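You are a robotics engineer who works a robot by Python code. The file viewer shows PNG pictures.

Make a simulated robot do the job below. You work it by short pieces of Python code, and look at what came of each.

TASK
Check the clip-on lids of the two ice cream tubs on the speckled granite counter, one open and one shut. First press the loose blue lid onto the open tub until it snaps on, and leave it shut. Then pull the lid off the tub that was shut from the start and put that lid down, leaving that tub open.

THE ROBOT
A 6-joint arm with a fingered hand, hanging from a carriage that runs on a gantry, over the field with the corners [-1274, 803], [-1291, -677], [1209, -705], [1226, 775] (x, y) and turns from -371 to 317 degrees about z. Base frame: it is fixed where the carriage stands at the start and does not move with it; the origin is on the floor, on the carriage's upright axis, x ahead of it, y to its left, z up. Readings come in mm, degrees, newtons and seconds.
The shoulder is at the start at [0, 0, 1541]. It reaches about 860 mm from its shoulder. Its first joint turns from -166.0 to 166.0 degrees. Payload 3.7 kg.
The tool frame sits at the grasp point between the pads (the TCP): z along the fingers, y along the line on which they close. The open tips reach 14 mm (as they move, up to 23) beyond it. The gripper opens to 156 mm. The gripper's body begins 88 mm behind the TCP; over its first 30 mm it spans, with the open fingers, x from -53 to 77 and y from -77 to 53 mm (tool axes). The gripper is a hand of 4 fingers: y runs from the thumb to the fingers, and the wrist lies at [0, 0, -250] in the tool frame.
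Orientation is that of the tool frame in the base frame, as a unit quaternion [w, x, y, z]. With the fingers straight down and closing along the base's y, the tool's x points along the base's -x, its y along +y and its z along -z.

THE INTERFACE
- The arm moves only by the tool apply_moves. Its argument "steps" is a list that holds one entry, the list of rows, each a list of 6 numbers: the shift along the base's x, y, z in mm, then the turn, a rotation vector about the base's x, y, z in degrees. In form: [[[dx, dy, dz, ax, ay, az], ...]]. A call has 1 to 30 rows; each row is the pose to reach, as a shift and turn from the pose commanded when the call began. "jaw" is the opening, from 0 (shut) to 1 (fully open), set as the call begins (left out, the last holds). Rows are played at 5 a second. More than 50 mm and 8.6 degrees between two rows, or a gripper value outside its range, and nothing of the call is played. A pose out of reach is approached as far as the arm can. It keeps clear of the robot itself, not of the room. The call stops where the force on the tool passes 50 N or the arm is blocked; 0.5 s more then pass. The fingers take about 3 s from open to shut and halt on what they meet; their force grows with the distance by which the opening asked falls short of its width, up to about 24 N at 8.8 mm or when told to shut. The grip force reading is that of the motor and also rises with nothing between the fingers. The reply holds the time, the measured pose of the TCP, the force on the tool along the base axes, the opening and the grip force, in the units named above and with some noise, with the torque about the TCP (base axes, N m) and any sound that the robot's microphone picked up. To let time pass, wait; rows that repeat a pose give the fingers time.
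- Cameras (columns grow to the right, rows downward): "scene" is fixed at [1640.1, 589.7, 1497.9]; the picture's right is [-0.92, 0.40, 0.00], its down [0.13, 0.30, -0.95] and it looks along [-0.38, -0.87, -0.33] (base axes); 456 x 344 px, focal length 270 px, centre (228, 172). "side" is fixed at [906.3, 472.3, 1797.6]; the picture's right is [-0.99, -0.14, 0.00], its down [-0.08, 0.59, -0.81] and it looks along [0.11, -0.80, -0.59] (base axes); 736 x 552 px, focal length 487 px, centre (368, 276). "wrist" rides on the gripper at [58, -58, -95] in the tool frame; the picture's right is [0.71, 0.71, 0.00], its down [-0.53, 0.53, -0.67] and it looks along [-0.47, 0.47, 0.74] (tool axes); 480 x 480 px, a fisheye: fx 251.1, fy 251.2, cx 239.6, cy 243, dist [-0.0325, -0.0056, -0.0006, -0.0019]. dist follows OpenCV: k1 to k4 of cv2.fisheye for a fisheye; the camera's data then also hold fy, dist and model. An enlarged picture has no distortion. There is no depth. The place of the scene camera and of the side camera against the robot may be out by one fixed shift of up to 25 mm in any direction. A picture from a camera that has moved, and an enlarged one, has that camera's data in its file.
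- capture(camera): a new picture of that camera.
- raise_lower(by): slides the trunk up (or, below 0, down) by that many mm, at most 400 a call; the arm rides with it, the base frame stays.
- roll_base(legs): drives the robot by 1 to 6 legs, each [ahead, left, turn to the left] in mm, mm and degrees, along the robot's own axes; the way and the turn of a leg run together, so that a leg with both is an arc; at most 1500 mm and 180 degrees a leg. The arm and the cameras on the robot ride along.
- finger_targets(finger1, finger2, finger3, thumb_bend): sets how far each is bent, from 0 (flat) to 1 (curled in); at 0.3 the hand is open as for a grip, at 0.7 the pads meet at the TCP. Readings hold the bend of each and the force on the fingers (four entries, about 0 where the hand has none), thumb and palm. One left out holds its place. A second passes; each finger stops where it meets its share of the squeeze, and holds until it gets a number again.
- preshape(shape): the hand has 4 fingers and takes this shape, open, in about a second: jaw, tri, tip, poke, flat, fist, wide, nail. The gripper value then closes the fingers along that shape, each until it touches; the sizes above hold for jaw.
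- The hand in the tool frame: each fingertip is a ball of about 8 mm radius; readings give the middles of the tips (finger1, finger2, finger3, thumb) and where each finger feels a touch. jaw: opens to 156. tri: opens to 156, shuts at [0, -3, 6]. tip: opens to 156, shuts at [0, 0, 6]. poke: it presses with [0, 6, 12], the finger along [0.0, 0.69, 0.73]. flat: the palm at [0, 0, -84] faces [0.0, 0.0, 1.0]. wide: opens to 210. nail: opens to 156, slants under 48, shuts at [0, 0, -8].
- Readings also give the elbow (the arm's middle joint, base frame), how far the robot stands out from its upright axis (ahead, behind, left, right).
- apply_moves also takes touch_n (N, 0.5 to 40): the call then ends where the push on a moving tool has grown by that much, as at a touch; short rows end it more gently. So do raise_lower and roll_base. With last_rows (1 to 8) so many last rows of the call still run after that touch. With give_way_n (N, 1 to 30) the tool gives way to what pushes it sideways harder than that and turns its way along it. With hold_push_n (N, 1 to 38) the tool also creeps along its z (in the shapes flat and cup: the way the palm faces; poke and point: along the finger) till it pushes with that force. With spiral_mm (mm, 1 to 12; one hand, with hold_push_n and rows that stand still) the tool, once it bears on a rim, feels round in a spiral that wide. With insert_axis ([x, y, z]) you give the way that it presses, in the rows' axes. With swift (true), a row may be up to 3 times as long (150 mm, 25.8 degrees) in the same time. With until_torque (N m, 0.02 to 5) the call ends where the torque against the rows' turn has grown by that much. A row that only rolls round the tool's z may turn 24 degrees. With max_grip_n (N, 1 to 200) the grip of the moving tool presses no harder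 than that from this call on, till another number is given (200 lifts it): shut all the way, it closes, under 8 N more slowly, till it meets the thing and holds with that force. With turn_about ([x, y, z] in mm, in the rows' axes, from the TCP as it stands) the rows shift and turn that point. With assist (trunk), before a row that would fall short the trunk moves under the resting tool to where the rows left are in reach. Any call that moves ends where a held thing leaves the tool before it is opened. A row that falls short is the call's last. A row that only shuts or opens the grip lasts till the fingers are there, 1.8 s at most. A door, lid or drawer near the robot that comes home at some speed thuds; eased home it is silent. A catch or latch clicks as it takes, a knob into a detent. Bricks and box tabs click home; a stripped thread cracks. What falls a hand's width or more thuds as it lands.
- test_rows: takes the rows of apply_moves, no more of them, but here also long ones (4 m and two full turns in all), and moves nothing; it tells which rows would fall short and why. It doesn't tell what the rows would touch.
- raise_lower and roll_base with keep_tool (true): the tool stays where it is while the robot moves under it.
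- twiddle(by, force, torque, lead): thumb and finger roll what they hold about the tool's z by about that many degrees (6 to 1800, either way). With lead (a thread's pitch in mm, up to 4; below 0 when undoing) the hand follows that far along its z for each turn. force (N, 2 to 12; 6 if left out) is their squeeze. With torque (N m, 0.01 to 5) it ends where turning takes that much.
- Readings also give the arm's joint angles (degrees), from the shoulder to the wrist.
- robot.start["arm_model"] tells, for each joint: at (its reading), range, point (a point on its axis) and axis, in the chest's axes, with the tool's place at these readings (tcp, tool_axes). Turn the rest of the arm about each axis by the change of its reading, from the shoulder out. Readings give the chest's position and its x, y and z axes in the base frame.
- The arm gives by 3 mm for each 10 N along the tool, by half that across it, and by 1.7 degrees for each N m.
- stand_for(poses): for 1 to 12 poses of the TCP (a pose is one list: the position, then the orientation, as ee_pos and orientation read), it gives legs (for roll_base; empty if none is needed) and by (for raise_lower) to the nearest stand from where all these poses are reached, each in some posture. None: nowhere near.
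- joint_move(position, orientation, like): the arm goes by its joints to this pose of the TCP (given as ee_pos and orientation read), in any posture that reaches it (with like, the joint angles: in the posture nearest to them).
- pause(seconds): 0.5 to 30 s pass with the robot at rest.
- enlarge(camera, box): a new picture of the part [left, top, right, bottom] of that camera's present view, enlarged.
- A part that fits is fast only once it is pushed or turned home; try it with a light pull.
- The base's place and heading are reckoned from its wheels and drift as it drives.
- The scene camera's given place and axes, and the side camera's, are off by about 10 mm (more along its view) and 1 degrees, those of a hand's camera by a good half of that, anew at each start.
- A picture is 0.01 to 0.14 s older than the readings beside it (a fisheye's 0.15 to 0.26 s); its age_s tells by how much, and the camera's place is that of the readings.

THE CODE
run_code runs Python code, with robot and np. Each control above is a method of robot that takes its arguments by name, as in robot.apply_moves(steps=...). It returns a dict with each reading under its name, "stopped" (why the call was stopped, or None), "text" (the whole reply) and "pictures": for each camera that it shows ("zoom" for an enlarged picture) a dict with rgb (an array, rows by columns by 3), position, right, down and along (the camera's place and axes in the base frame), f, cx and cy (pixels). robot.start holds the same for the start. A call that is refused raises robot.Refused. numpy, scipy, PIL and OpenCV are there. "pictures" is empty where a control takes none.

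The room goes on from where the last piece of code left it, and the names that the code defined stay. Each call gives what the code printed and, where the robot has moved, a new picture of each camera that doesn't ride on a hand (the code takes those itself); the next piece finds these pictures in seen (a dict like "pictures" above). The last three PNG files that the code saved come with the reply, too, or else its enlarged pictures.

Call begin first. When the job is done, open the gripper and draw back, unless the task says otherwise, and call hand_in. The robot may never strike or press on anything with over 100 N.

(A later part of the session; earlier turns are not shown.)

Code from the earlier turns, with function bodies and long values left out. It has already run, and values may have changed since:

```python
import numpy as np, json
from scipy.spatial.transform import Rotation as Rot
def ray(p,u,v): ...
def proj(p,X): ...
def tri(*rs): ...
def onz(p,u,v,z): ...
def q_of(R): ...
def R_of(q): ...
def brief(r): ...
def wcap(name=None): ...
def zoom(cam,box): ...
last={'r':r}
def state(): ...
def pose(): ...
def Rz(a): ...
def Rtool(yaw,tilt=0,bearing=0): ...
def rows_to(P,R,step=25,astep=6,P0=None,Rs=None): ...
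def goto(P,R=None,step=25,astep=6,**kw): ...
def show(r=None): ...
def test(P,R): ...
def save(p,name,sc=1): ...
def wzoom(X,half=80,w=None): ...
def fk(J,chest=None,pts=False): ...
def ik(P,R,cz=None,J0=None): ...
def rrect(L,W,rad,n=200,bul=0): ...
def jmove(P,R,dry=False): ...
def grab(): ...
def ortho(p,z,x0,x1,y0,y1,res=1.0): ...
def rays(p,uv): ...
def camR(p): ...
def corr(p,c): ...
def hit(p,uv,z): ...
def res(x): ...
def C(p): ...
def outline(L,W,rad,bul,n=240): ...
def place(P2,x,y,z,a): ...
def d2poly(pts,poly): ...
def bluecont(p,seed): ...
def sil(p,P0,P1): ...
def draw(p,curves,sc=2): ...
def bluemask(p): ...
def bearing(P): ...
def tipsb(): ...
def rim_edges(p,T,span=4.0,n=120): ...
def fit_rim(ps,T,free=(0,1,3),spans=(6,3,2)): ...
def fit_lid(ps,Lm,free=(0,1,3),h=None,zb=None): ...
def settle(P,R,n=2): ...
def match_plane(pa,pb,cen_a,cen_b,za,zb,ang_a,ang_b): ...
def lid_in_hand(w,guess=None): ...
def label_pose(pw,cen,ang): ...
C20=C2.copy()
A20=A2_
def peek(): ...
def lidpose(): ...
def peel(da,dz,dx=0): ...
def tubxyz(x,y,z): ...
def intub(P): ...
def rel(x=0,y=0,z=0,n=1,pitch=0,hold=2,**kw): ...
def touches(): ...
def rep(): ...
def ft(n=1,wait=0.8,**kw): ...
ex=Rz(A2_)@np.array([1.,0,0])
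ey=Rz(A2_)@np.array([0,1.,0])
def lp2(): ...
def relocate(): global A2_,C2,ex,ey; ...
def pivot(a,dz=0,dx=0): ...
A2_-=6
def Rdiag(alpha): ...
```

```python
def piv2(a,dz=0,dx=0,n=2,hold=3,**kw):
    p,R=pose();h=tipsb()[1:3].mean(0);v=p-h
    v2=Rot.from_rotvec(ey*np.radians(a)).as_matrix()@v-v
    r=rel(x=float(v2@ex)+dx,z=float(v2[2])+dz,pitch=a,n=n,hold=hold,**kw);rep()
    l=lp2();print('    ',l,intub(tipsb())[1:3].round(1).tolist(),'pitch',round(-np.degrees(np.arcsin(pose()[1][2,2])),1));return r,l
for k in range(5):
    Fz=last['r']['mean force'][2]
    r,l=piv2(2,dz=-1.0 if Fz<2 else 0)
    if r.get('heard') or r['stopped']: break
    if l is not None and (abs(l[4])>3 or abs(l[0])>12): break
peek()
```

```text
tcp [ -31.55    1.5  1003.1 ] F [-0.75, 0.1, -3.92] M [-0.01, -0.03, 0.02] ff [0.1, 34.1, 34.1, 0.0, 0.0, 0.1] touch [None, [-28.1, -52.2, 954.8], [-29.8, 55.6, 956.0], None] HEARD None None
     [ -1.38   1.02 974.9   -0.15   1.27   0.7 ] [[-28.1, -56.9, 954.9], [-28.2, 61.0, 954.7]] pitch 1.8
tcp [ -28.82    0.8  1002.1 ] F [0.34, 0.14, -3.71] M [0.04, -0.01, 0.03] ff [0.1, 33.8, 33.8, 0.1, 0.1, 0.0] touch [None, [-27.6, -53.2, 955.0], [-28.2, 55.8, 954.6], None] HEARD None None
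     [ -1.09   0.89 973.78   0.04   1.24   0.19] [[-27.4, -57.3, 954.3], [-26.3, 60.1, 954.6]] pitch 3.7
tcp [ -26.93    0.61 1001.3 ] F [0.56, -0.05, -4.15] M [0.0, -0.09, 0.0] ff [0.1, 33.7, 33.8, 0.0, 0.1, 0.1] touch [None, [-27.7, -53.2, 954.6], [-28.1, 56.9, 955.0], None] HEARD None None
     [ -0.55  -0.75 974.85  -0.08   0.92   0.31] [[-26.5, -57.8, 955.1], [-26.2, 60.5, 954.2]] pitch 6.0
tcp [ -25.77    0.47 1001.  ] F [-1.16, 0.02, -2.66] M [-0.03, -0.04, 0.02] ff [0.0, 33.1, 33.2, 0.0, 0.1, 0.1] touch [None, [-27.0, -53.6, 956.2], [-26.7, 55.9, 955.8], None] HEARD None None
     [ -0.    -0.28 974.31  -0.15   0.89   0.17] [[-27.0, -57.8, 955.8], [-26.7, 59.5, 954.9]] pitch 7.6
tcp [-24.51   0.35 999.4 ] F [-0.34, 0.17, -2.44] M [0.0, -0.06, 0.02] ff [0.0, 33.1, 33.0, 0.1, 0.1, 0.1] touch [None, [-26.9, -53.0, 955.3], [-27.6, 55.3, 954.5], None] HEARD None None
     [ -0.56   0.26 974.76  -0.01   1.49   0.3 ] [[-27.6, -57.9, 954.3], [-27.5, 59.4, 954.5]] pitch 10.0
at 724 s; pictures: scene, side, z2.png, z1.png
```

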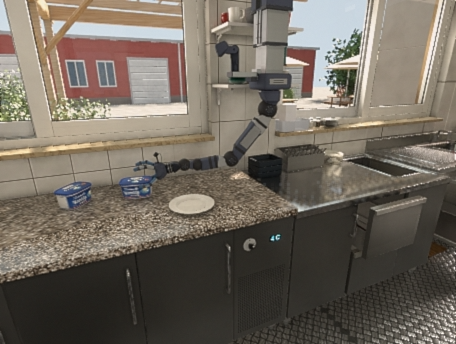

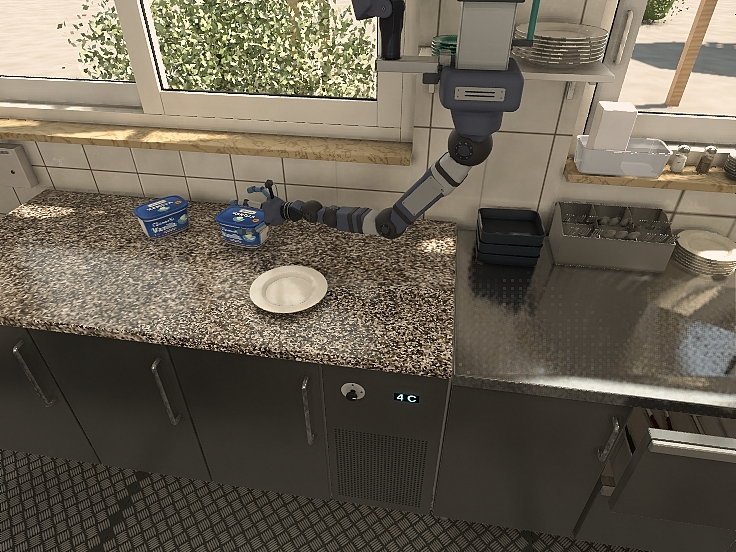

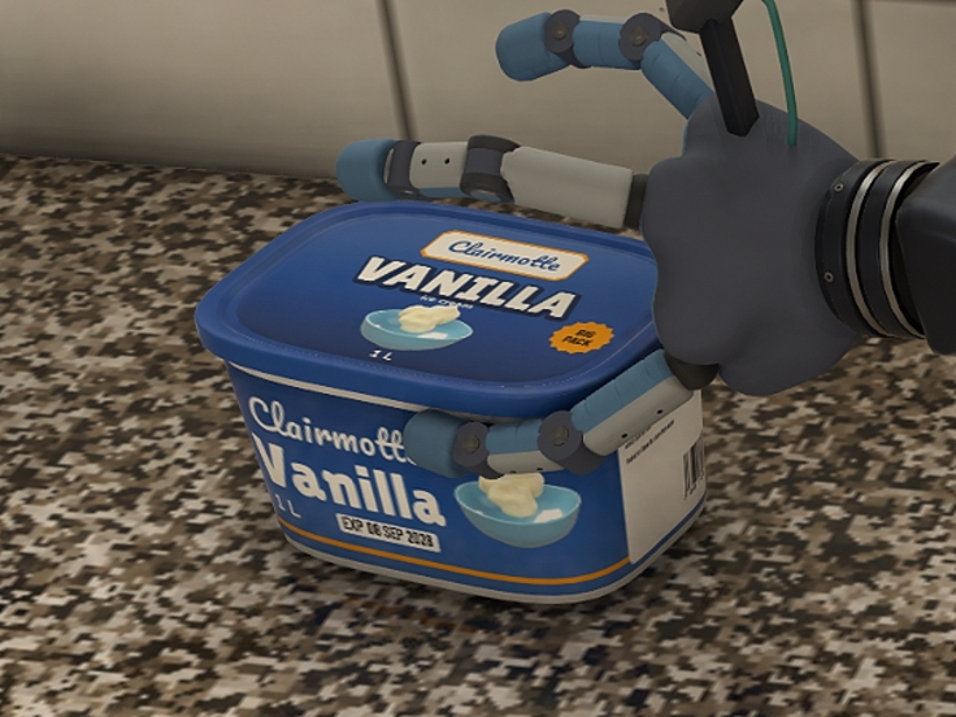

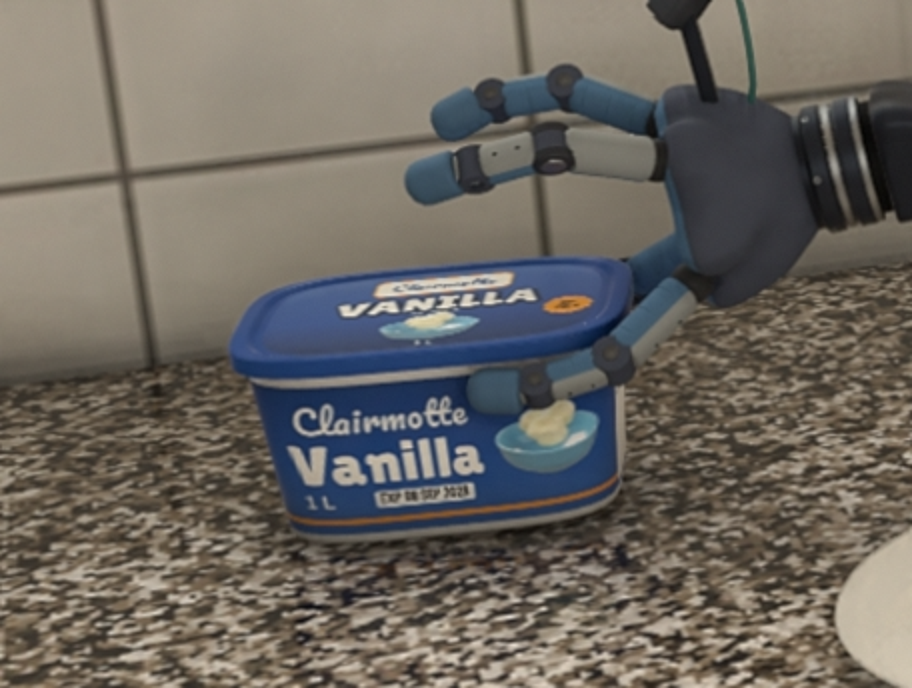

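```python
for k in range(6):
    Fz=last['r']['mean force'][2]
    if Fz<1: r,l=piv2(1,dz=-2)
    elif Fz<8: r,l=piv2(2,dz=-0.8)
    else: r,l=piv2(2,dz=0)
    if r.get('heard') or r['stopped']: break
    if l is not None and (abs(l[4])>4 or abs(l[0])>12): break
peek()
```

```text
tcp [-23.31   1.34 998.  ] F [-1.03, -0.1, -2.07] M [0.01, -0.08, 0.03] ff [0.1, 32.7, 33.0, 0.0, 0.0, 0.1] touch [None, [-27.0, -53.0, 953.9], [-26.6, 56.1, 954.3], None] HEARD None None
     [ -1.29  -0.41 972.48  -0.16   0.57   0.11] [[-25.8, -56.4, 954.8], [-25.3, 60.4, 955.0]] pitch 10.7
tcp [-21.75   0.36 995.9 ] F [-1.18, 0.41, -2.22] M [-0.02, -0.09, 0.02] ff [0.1, 32.4, 32.9, 0.0, 0.0, 0.0] touch [None, [-25.6, -53.6, 953.4], [-25.7, 55.2, 953.8], None] HEARD None None
     [ -0.29  -0.69 973.76  -0.24   0.25   0.28] [[-25.9, -58.1, 953.7], [-25.5, 59.2, 954.3]] pitch 11.7
tcp [-21.25   0.89 993.7 ] F [-0.71, 0.85, -1.37] M [0.01, -0.08, -0.01] ff [0.0, 31.9, 32.3, 0.1, 0.0, 0.0] touch [None, [-25.5, -54.5, 953.4], [-25.9, 55.3, 954.1], None] HEARD None None
     [  1.63   0.39 972.79  -0.39   0.02   0.32] [[-25.8, -57.2, 953.3], [-25.1, 59.1, 952.9]] pitch 13.0
tcp [-21.2   -0.23 993.2 ] F [-1.67, 0.69, 0.01] M [0.0, -0.05, 0.02] ff [0.0, 31.2, 31.6, 0.0, 0.1, 0.0] touch [None, [-25.4, -54.2, 953.9], [-25.7, 54.1, 954.5], None] HEARD None None
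     [  2.    -0.29 973.55  -0.36   0.09   0.4 ] [[-26.0, -59.1, 953.8], [-26.7, 58.7, 954.6]] pitch 13.8
tcp [-20.55  -0.39 989.4 ] F [-0.49, 0.4, 1.28] M [-0.04, -0.08, 0.01] ff [0.0, 30.6, 30.6, 0.0, 0.0, 0.1] touch [None, [-25.3, -54.3, 953.3], [-24.9, 53.9, 953.6], None] HEARD None None
     [  1.24   0.26 973.34  -0.31   0.06   0.27] [[-24.5, -58.8, 953.2], [-26.2, 58.4, 952.8]] pitch 14.9
tcp [-18.63   1.08 988.2 ] F [-2.07, 0.62, 2.68] M [-0.04, -0.02, 0.0] ff [0.0, 29.9, 30.5, 0.1, 0.0, 0.0] touch [None, [-24.2, -53.5, 951.8], [-24.8, 55.3, 952.5], None] HEARD None None
     [  1.58   0.91 972.86  -0.44  -0.06   0.27] [[-23.6, -57.3, 952.1], [-25.5, 60.0, 952.1]] pitch 16.9
at 732 s; pictures: scene, side, z2.png, z1.png
```

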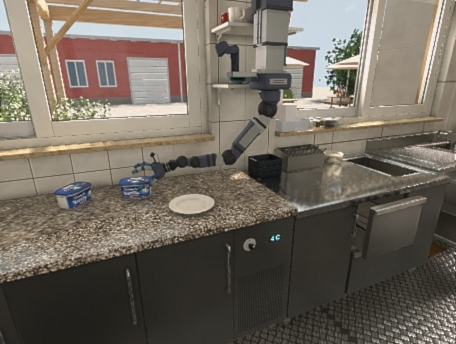

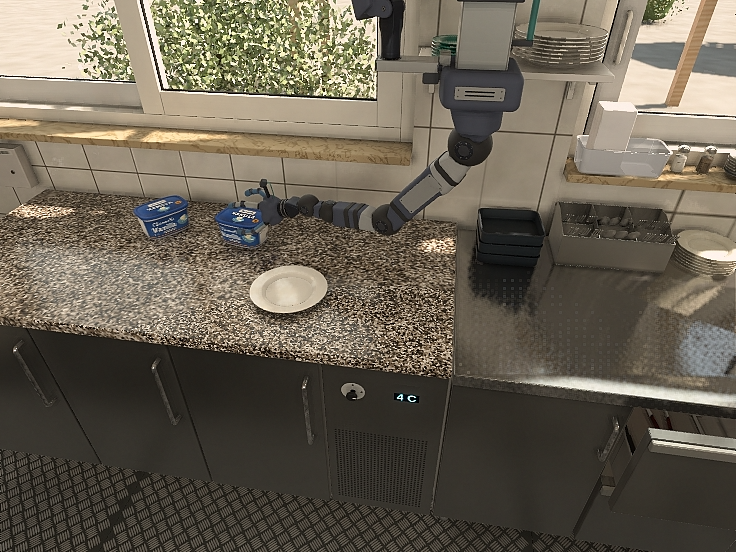

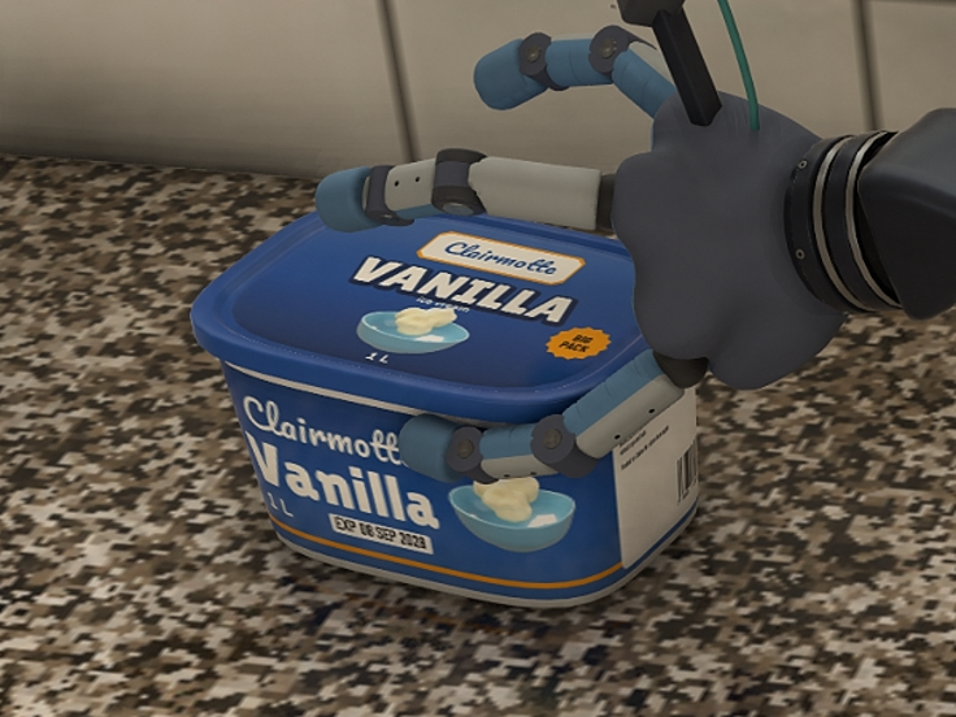

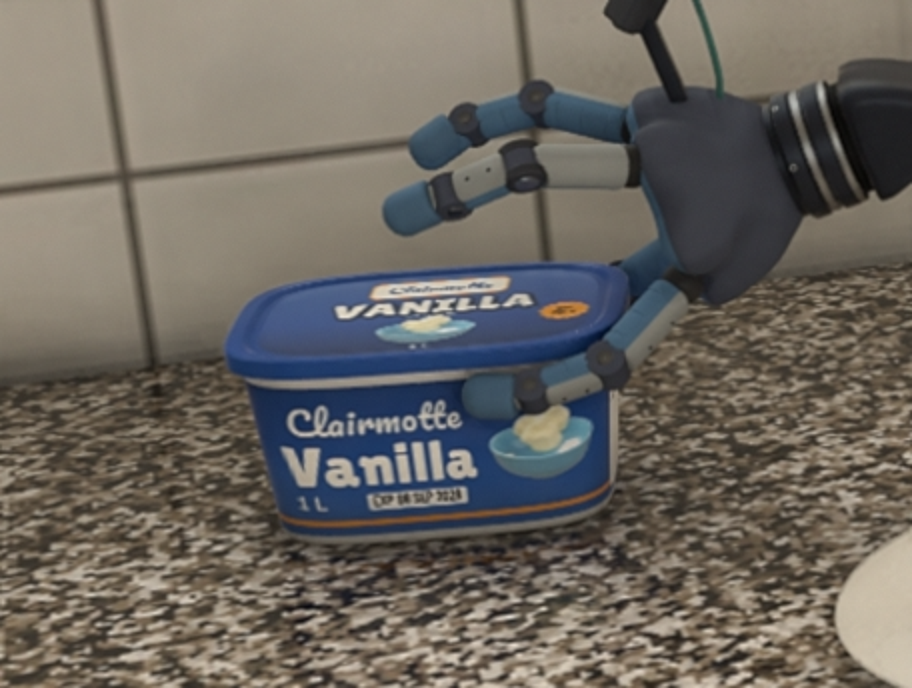

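```python
for k in range(6):
    Fz=last['r']['mean force'][2]
    if Fz<0: r,l=piv2(1,dz=-2)
    elif Fz<3: r,l=piv2(2.5,dz=-0.5)
    else: r,l=piv2(2.5,dz=0)
    if r.get('heard') or r['stopped']: break
    if l is not None and (abs(l[4])>4 or abs(l[0])>12): break
peek(); w=wcap('w.png')
```

```text
tcp [-18.41   1.03 988.7 ] F [0.08, 0.41, -0.12] M [-0.03, -0.23, -0.03] ff [0.0, 30.9, 31.3, 0.0, 0.1, 0.1] touch [None, [-24.9, -53.6, 954.1], [-24.3, 55.3, 954.0], None] HEARD None None
     [  2.67  -0.14 973.02  -0.53  -0.18   0.15] [[-26.0, -58.2, 953.1], [-25.3, 58.8, 953.8]] pitch 19.1
tcp [-15.82   0.9  987.5 ] F [-2.17, 0.45, 3.13] M [-0.07, -0.12, 0.01] ff [0.1, 29.7, 30.4, 0.1, 0.0, 0.0] touch [None, [-23.8, -53.5, 953.1], [-23.5, 55.9, 954.0], None] HEARD None None
     [  3.05   1.02 972.63  -0.43  -0.16   0.24] [[-22.6, -56.7, 953.3], [-22.8, 60.1, 953.1]] pitch 20.1
tcp [-15.5    0.87 987.1 ] F [0.38, -0.08, 3.24] M [-0.04, -0.11, 0.01] ff [0.1, 27.6, 28.0, 0.1, 0.0, 0.1] touch [None, [-24.9, -53.0, 953.5], [-24.9, 55.5, 953.8], None] HEARD pop None
     [  4.48   0.56 973.68  -0.03   1.37   0.27] [[-25.1, -57.5, 953.4], [-25.2, 59.9, 953.4]] pitch 22.6
at 736 s; pictures: scene, side, z2.png, z1.png, w.png
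```

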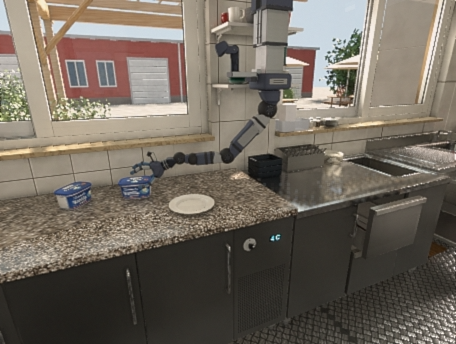

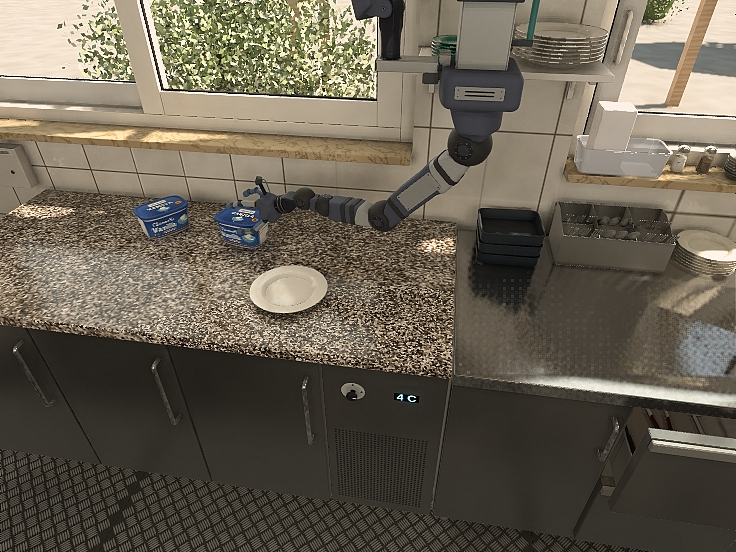

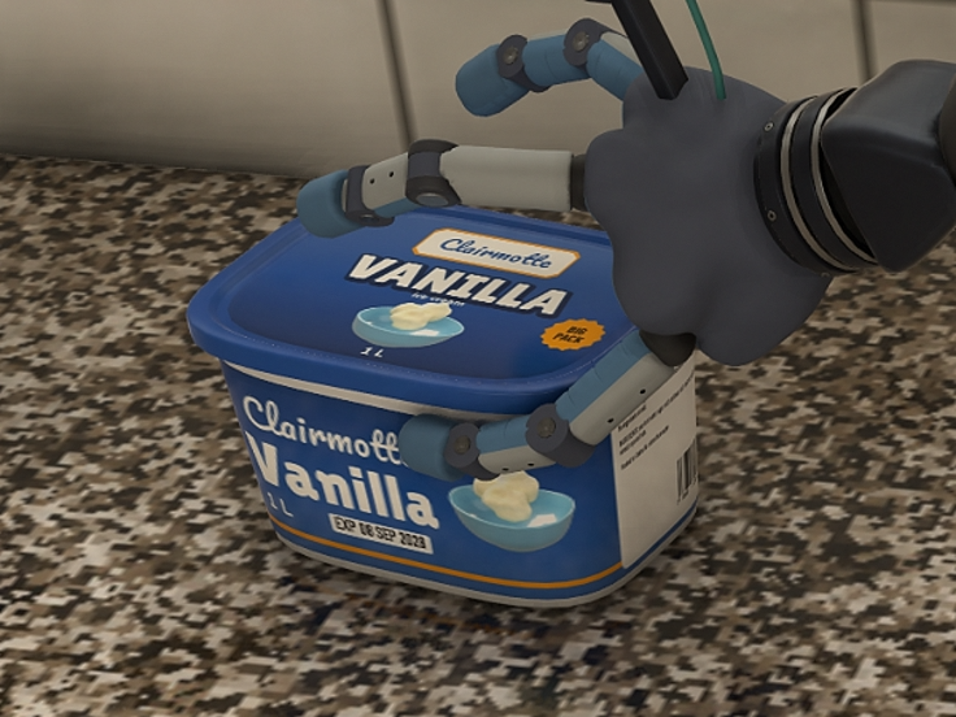

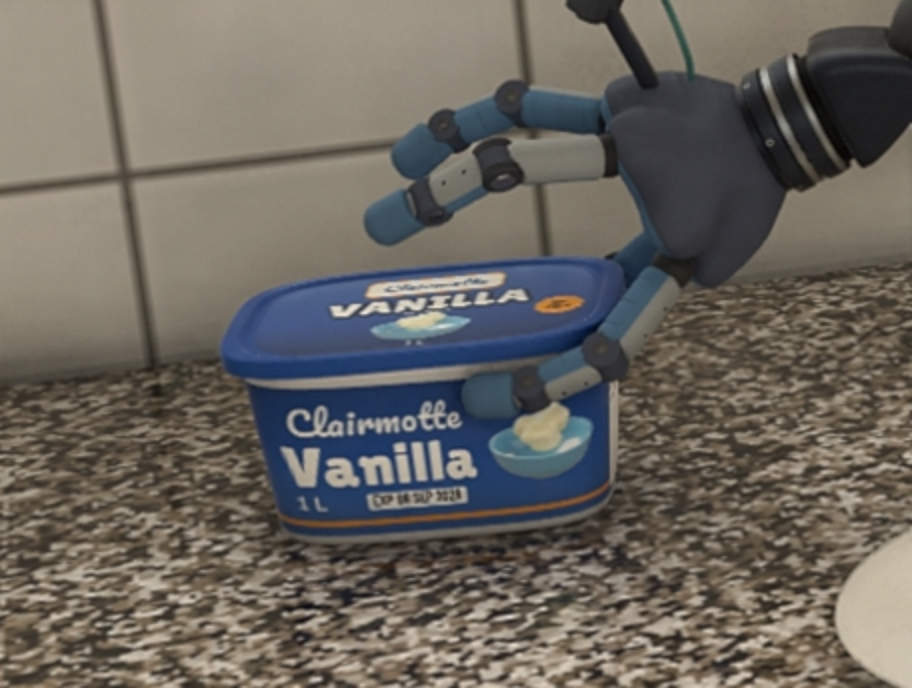

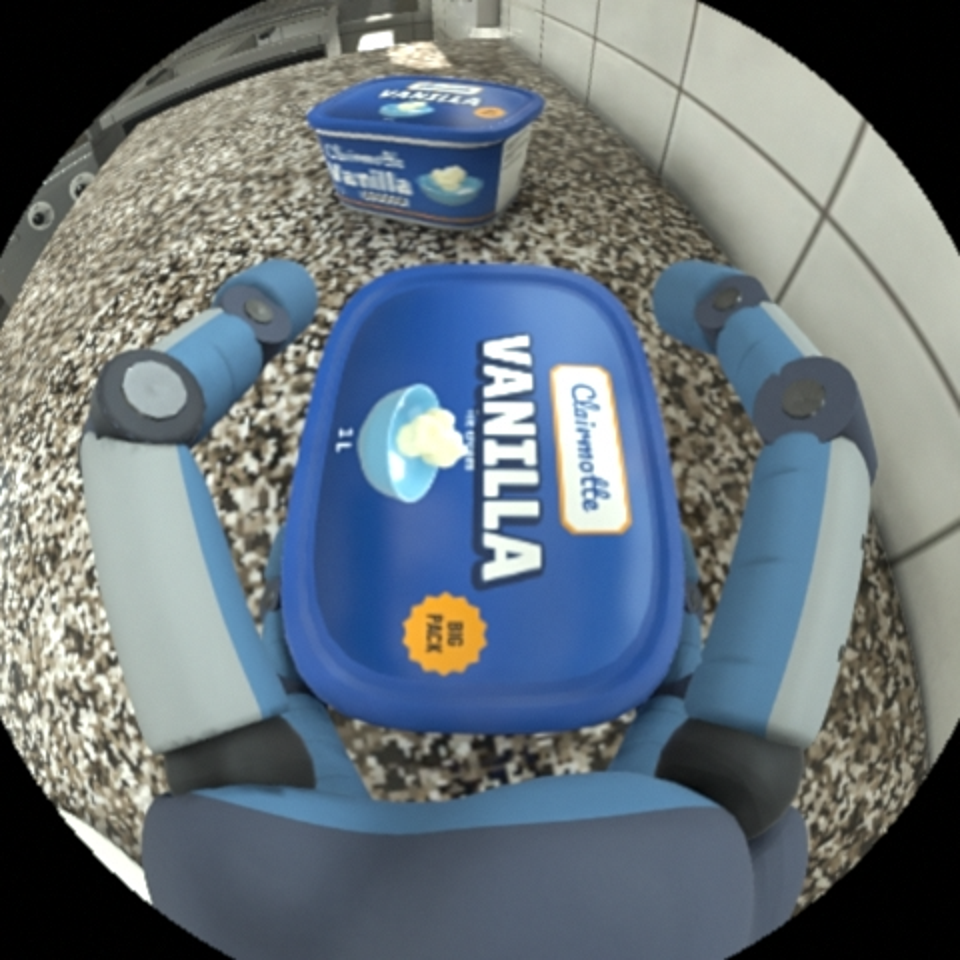

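```python
for k in range(4):
    Fz=last['r']['mean force'][2]
    r,l=piv2(2.5,dz=0.3 if Fz>3 else 0)
    if r['stopped']: break
    if l is not None and (abs(l[4])>5 or abs(l[0])>14): break
peek(); w=wcap('w.png')
```

```text
tcp [-13.04   0.41 987.4 ] F [-0.67, 0.33, 3.88] M [0.0, -0.09, 0.0] ff [0.0, 25.3, 25.8, 0.0, 0.0, 0.0] touch [None, [-23.8, -53.7, 953.9], [-24.3, 55.5, 954.6], None] HEARD None None
     [  4.31  -1.17 975.46   0.13   2.23   0.37] [[-23.1, -57.9, 953.0], [-23.3, 59.4, 953.0]] pitch 25.2
tcp [-13.07   1.02 987.9 ] F [0.06, 0.6, 2.96] M [-0.03, -0.06, -0.01] ff [0.1, 25.3, 25.5, 0.0, 0.1, 0.1] touch [None, [-25.8, -53.4, 955.4], [-26.1, 55.2, 954.3], None] HEARD None None
     [  6.86  -0.71 976.95   0.21   2.9    0.38] [[-24.9, -57.7, 953.7], [-24.8, 60.0, 953.9]] pitch 27.8
tcp [-10.51   0.58 986.2 ] F [-0.77, 1.08, 4.08] M [-0.03, -0.05, -0.06] ff [0.0, 24.7, 25.5, 0.1, 0.0, 0.0] touch [None, [-25.3, -53.8, 954.0], [-25.5, 55.1, 953.5], None] HEARD None None
     [  7.76   0.6  977.63   0.33   3.66   0.32] [[-24.1, -58.1, 952.6], [-23.6, 59.6, 952.8]] pitch 30.4
tcp [ -9.04  -0.01 985.3 ] F [-0.25, 0.1, 2.61] M [-0.03, -0.12, 0.03] ff [0.0, 25.4, 25.7, 0.0, 0.0, 0.1] touch [None, [-25.3, -54.5, 952.4], [-25.1, 54.2, 952.6], None] HEARD None None
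     [  8.77  -0.6  977.87   0.43   4.33   0.36] [[-24.5, -58.5, 951.9], [-23.7, 58.9, 952.4]] pitch 32.7
at 741 s; pictures: scene, side, z2.png, z1.png, w.png
```

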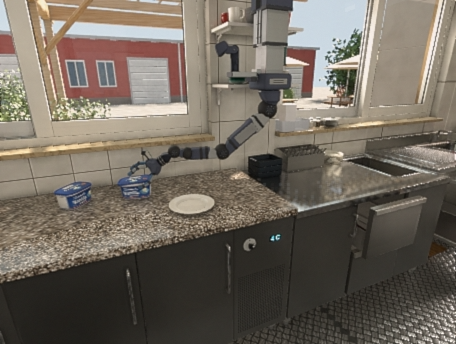

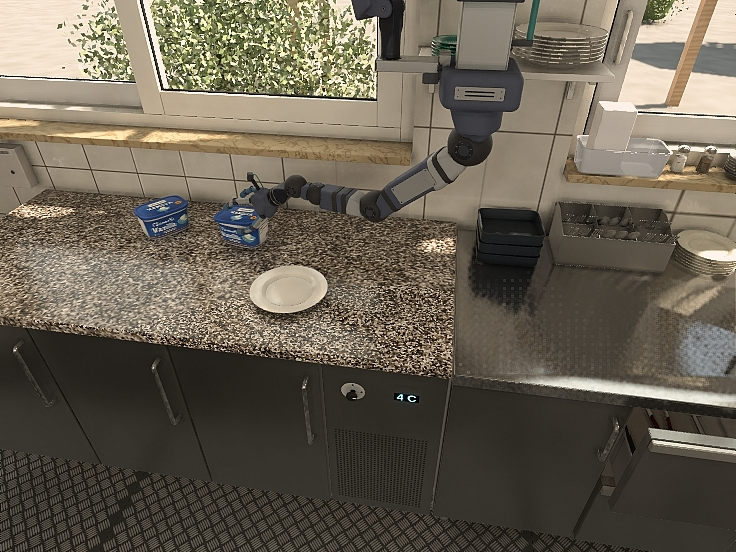

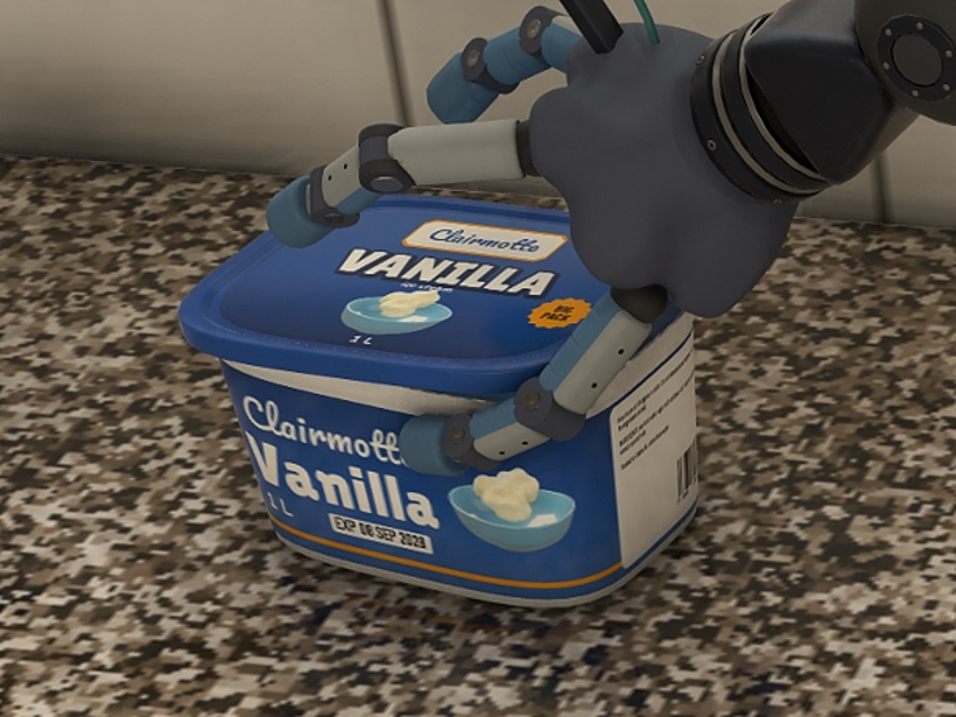

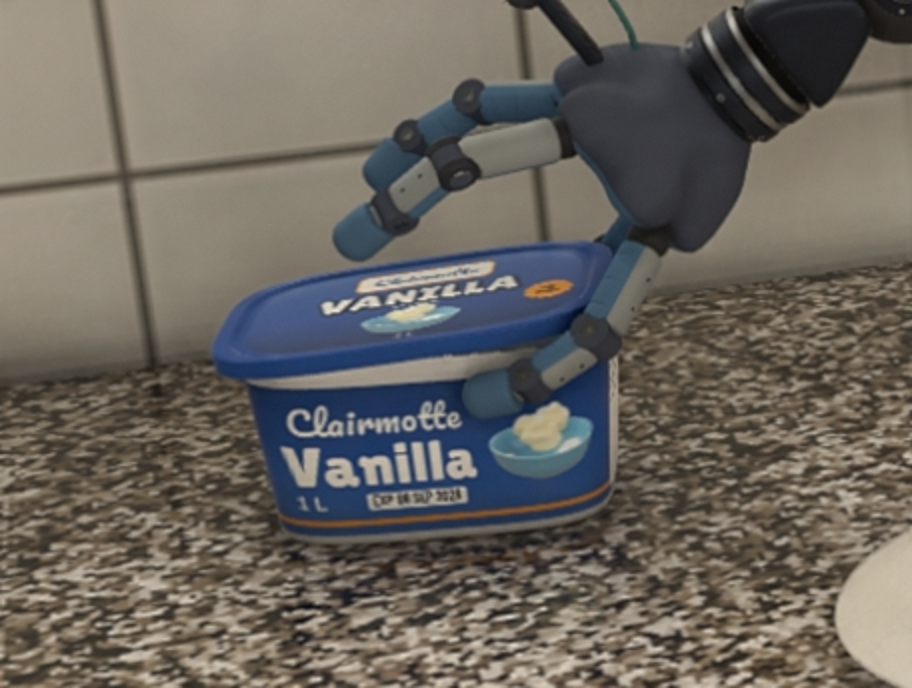

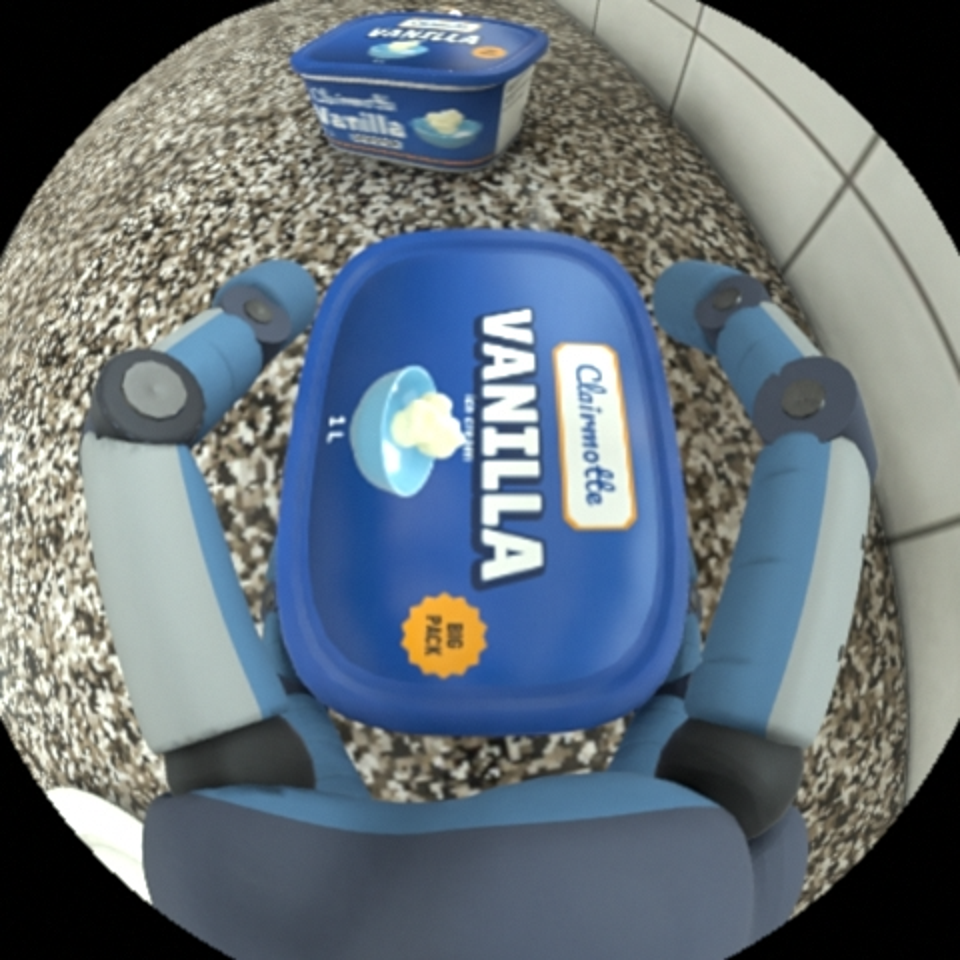

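```python
p,R=pose()
c=tubxyz(1.5,0,p[2]); dA=A20-(A2_+0.3)
print(C20,A20,c,dA)
Pn=np.r_[C20,p[2]]+Rz(dA)@(p-c); Rn=Rz(dA)@R
n=14
rows=[[float(a) for a in np.r_[(Pn-p)*k/n,0,0,dA*k/n]] for k in range(1,n+1)]
t=robot.test_rows(steps=[rows]); print(t['text'])
```

```text
[1522.54 -868.84] 1.0273273781719454 [1543.58 -892.15  985.3 ] 13.63444099612358
every row is in reach
fingertips at the last pose, as now bent (base frame): [[1544.0, -916.0, 1020.0], [1497.0, -927.0, 951.0], [1496.0, -810.0, 952.0], [1542.0, -822.0, 1021.0]]
at 741 s; pictures: scene, side
```

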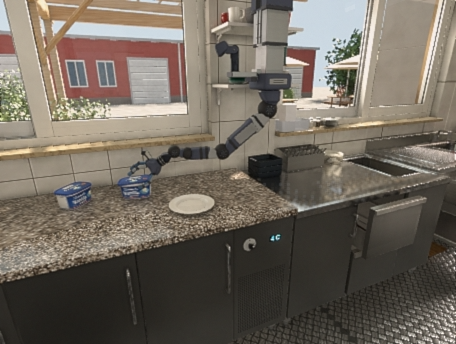

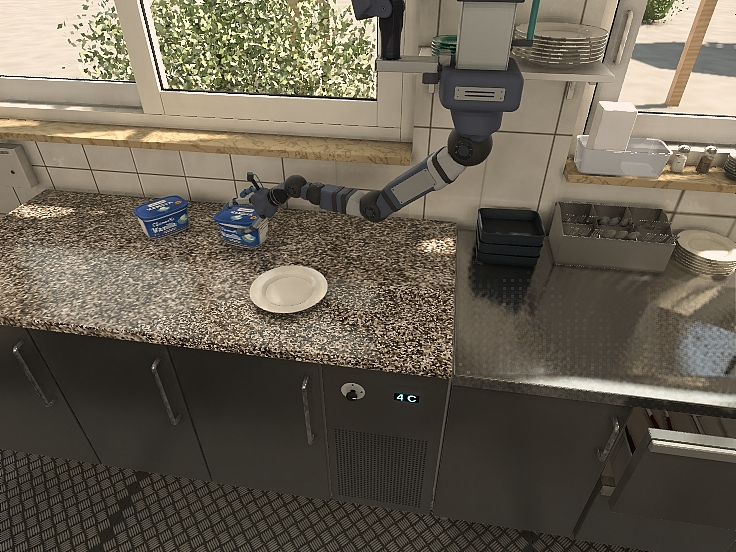

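```python
r=rel(z=1.5,hold=2); rep()
n=20
rows=[[float(a) for a in np.r_[(Pn-p)*k/n,0,0,dA*k/n]] for k in range(1,n+1)]; rows+=[rows[-1]]*3
r=robot.apply_moves(steps=[rows]); last['r']=r
C2=np.array(C20,float).copy(); A2_=float(A20); ex=Rz(A2_)@np.array([1.,0,0]); ey=Rz(A2_)@np.array([0,1.,0])
rep(); print(lp2(), r['joint angles'])
peek(); w=wcap('w.png')
```

```text
tcp [ -8.41  -0.99 986.  ] F [1.18, -0.05, 0.92] M [-0.01, -0.16, 0.04] ff [0.1, 25.6, 25.9, 0.0, 0.1, 0.0] touch [None, [-24.0, -54.5, 952.1], [-26.2, 54.2, 951.6], None] HEARD None None
tcp [ -9.55  -0.49 986.5 ] F [1.18, -0.94, -0.22] M [0.0, -0.1, -0.04] ff [0.0, 30.2, 29.3, 0.1, 0.0, 0.1] touch [None, [-27.1, -54.7, 952.7], [-25.5, 53.4, 952.9], None] HEARD None None
[ 10.44  -1.47 978.15  -0.45   4.23  -0.68] [25.6, 39.8, 0.0, 62.1, -29.4, -43.5, 141.9]
at 746 s; pictures: scene, side, z2.png, z1.png, w.png
```

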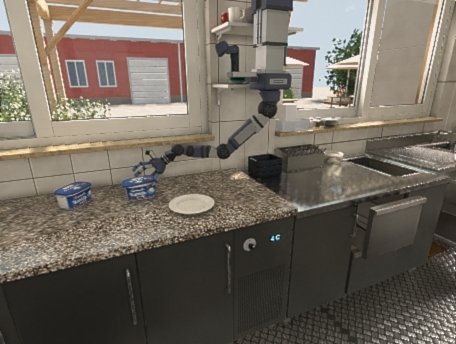

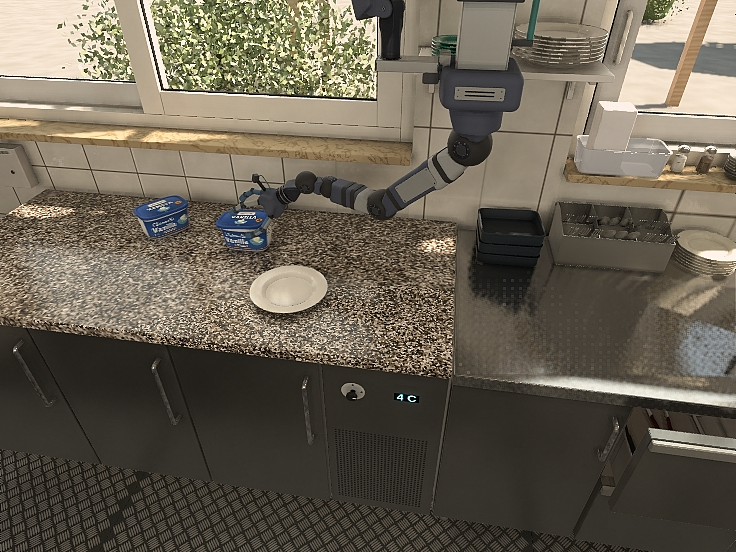

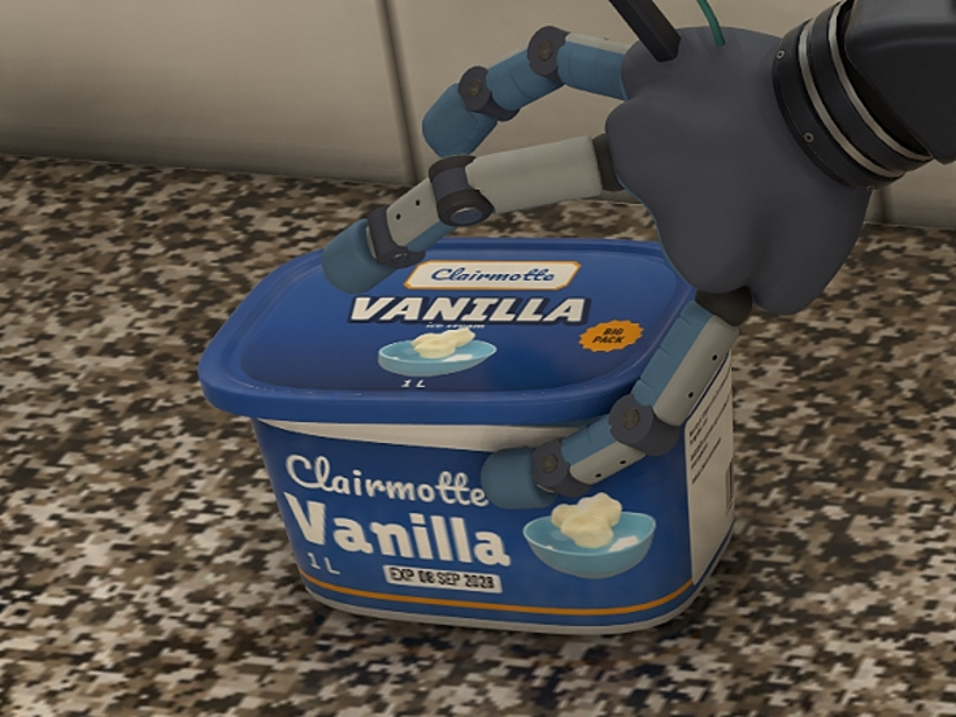

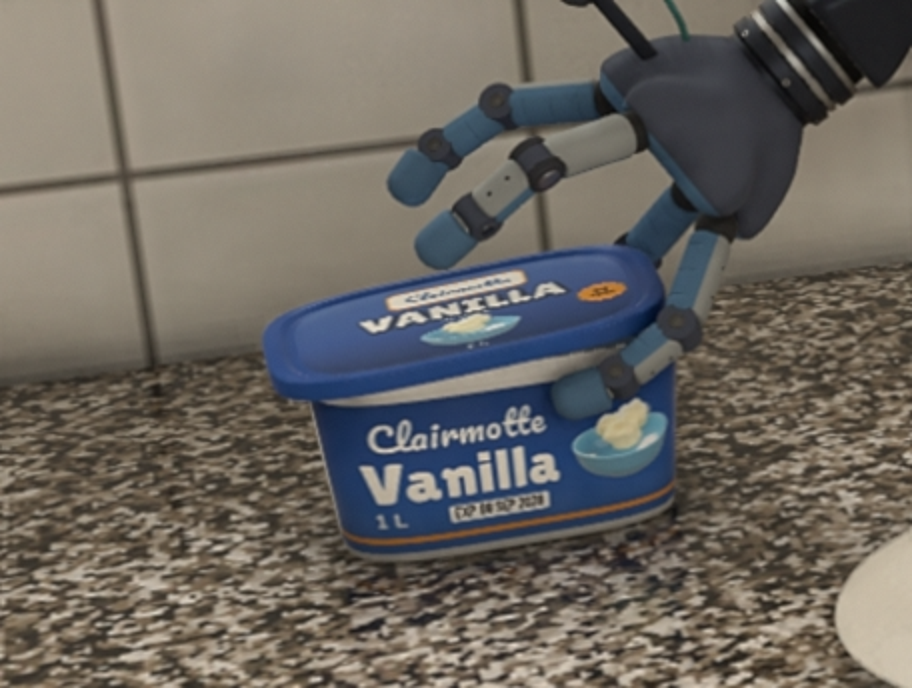

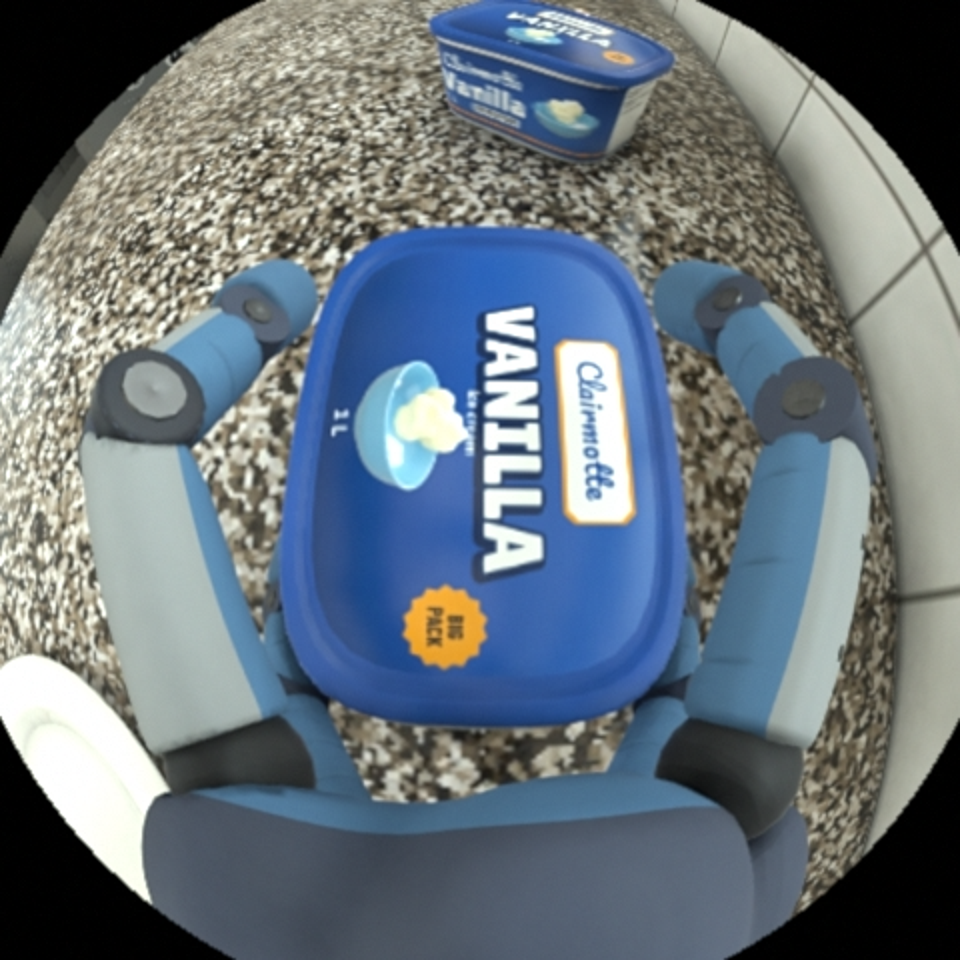

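```python
for k in range(3):
    r,l=piv2(-2.5,dz=0.3)
for j in [0.60,0.64,0.68,0.72,0.76,0.82,0.9]:
    r=rel(hold=2,jaw=j); print(j,end=' '); rep(); print('    ',lp2())
peek(); w=wcap('w.png')
```

```text
tcp [-12.42   1.26 987.2 ] F [0.64, 0.11, -1.56] M [-0.05, -0.02, -0.02] ff [0.0, 30.2, 30.4, 0.1, 0.0, 0.1] touch [None, [-28.2, -53.4, 952.6], [-27.9, 55.5, 952.1], None] HEARD None None
     [  7.8   -0.87 977.07  -0.36   3.39   0.04] [[-28.0, -57.7, 951.7], [-27.4, 61.0, 953.1]] pitch 30.7
tcp [-14.86  -0.69 987.3 ] F [-0.06, -0.17, -0.93] M [0.03, 0.06, -0.01] ff [0.0, 30.0, 30.2, 0.0, 0.1, 0.1] touch [None, [-27.7, -54.3, 952.3], [-28.9, 53.7, 952.0], None] HEARD None None
     [  7.53   0.67 975.57  -0.39   2.87   0.14] [[-29.0, -58.1, 952.0], [-28.1, 59.0, 952.4]] pitch 28.2
tcp [-14.94   0.31 988.1 ] F [-1.31, 0.43, 0.33] M [0.01, 0.11, 0.01] ff [0.1, 29.6, 30.0, 0.0, 0.0, 0.1] touch [None, [-26.7, -53.1, 952.2], [-26.8, 54.9, 952.3], None] HEARD None None
     [  8.97  -1.32 976.3   -0.28   2.99   0.24] [[-27.3, -57.1, 952.1], [-26.7, 60.1, 952.8]] pitch 25.6
0.6 tcp [-14.85  -0.29 990.1 ] F [-1.05, 0.33, 2.29] M [0.02, 0.16, 0.03] ff [0.0, 24.5, 25.3, 0.0, 0.0, 0.0] touch [None, [-27.5, -53.7, 952.6], [-27.6, 53.3, 951.1], None] HEARD None None
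     [  9.42  -0.27 975.9   -0.26   2.98   0.36]
0.64 tcp [-13.05  -0.33 997.  ] F [0.19, 0.81, 5.84] M [0.0, 0.09, 0.01] ff [0.1, 22.9, 23.4, 0.0, 0.0, 0.1] touch [None, [-29.6, -54.2, 952.7], [-28.5, 54.3, 952.6], None] HEARD None None
     [  9.85  -2.02 976.28  -0.34   4.24   0.15]
0.68 tcp [ -10.65   -0.17 1002.  ] F [1.16, 0.24, 4.88] M [-0.01, -0.13, 0.0] ff [0.0, 25.0, 25.1, 0.0, 0.1, 0.1] touch [None, [-30.0, -54.6, 953.1], [-29.9, 54.3, 952.9], None] HEARD None None
     [ 12.19  -1.19 978.6   -0.36   5.3    0.16]
0.72 tcp [ -11.63    0.85 1007.5 ] F [-1.62, 0.41, 4.67] M [0.07, 0.04, -0.03] ff [0.0, 33.3, 33.8, 0.0, 0.1, 0.0] touch [None, [-64.3, -46.1, 971.2], [-63.1, 49.7, 970.7], None] HEARD None None
     [ 13.02  -0.2  978.57  -0.2    5.45  -0.13]
0.76 tcp [ -11.34    0.24 1007.3 ] F [0.22, 0.87, 3.94] M [-0.01, 0.1, 0.05] ff [0.0, 35.0, 36.5, 0.0, 0.0, 0.1] touch [None, [-63.1, -47.8, 969.0], [-62.7, 49.8, 968.5], None] HEARD None None
     [ 13.4   -1.74 978.18  -0.22   5.46  -0.16]
0.82 tcp [  -9.65   -0.69 1007.6 ] F [1.15, 0.15, 2.35] M [-0.08, 0.13, -0.04] ff [0.1, 9.7, 9.4, 0.0, 0.0, 0.0] touch [None, [-65.7, -47.7, 966.7], [-65.4, 48.2, 968.4], None] HEARD None None
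     [ 10.95  -0.85 979.16   0.14   4.87  -0.62]
0.9 tcp [ -11.75   -0.15 1008.8 ] F [0.33, -0.34, 0.38] M [0.01, 0.01, 0.02] ff [0.1, 0.0, 0.0, 0.0, 0.0, 0.0] touch [] HEARD None None
     [ 11.17   0.02 976.05  -0.64   3.06  -0.55]
at 764 s; pictures: scene, side, z2.png, z1.png, w.png
```

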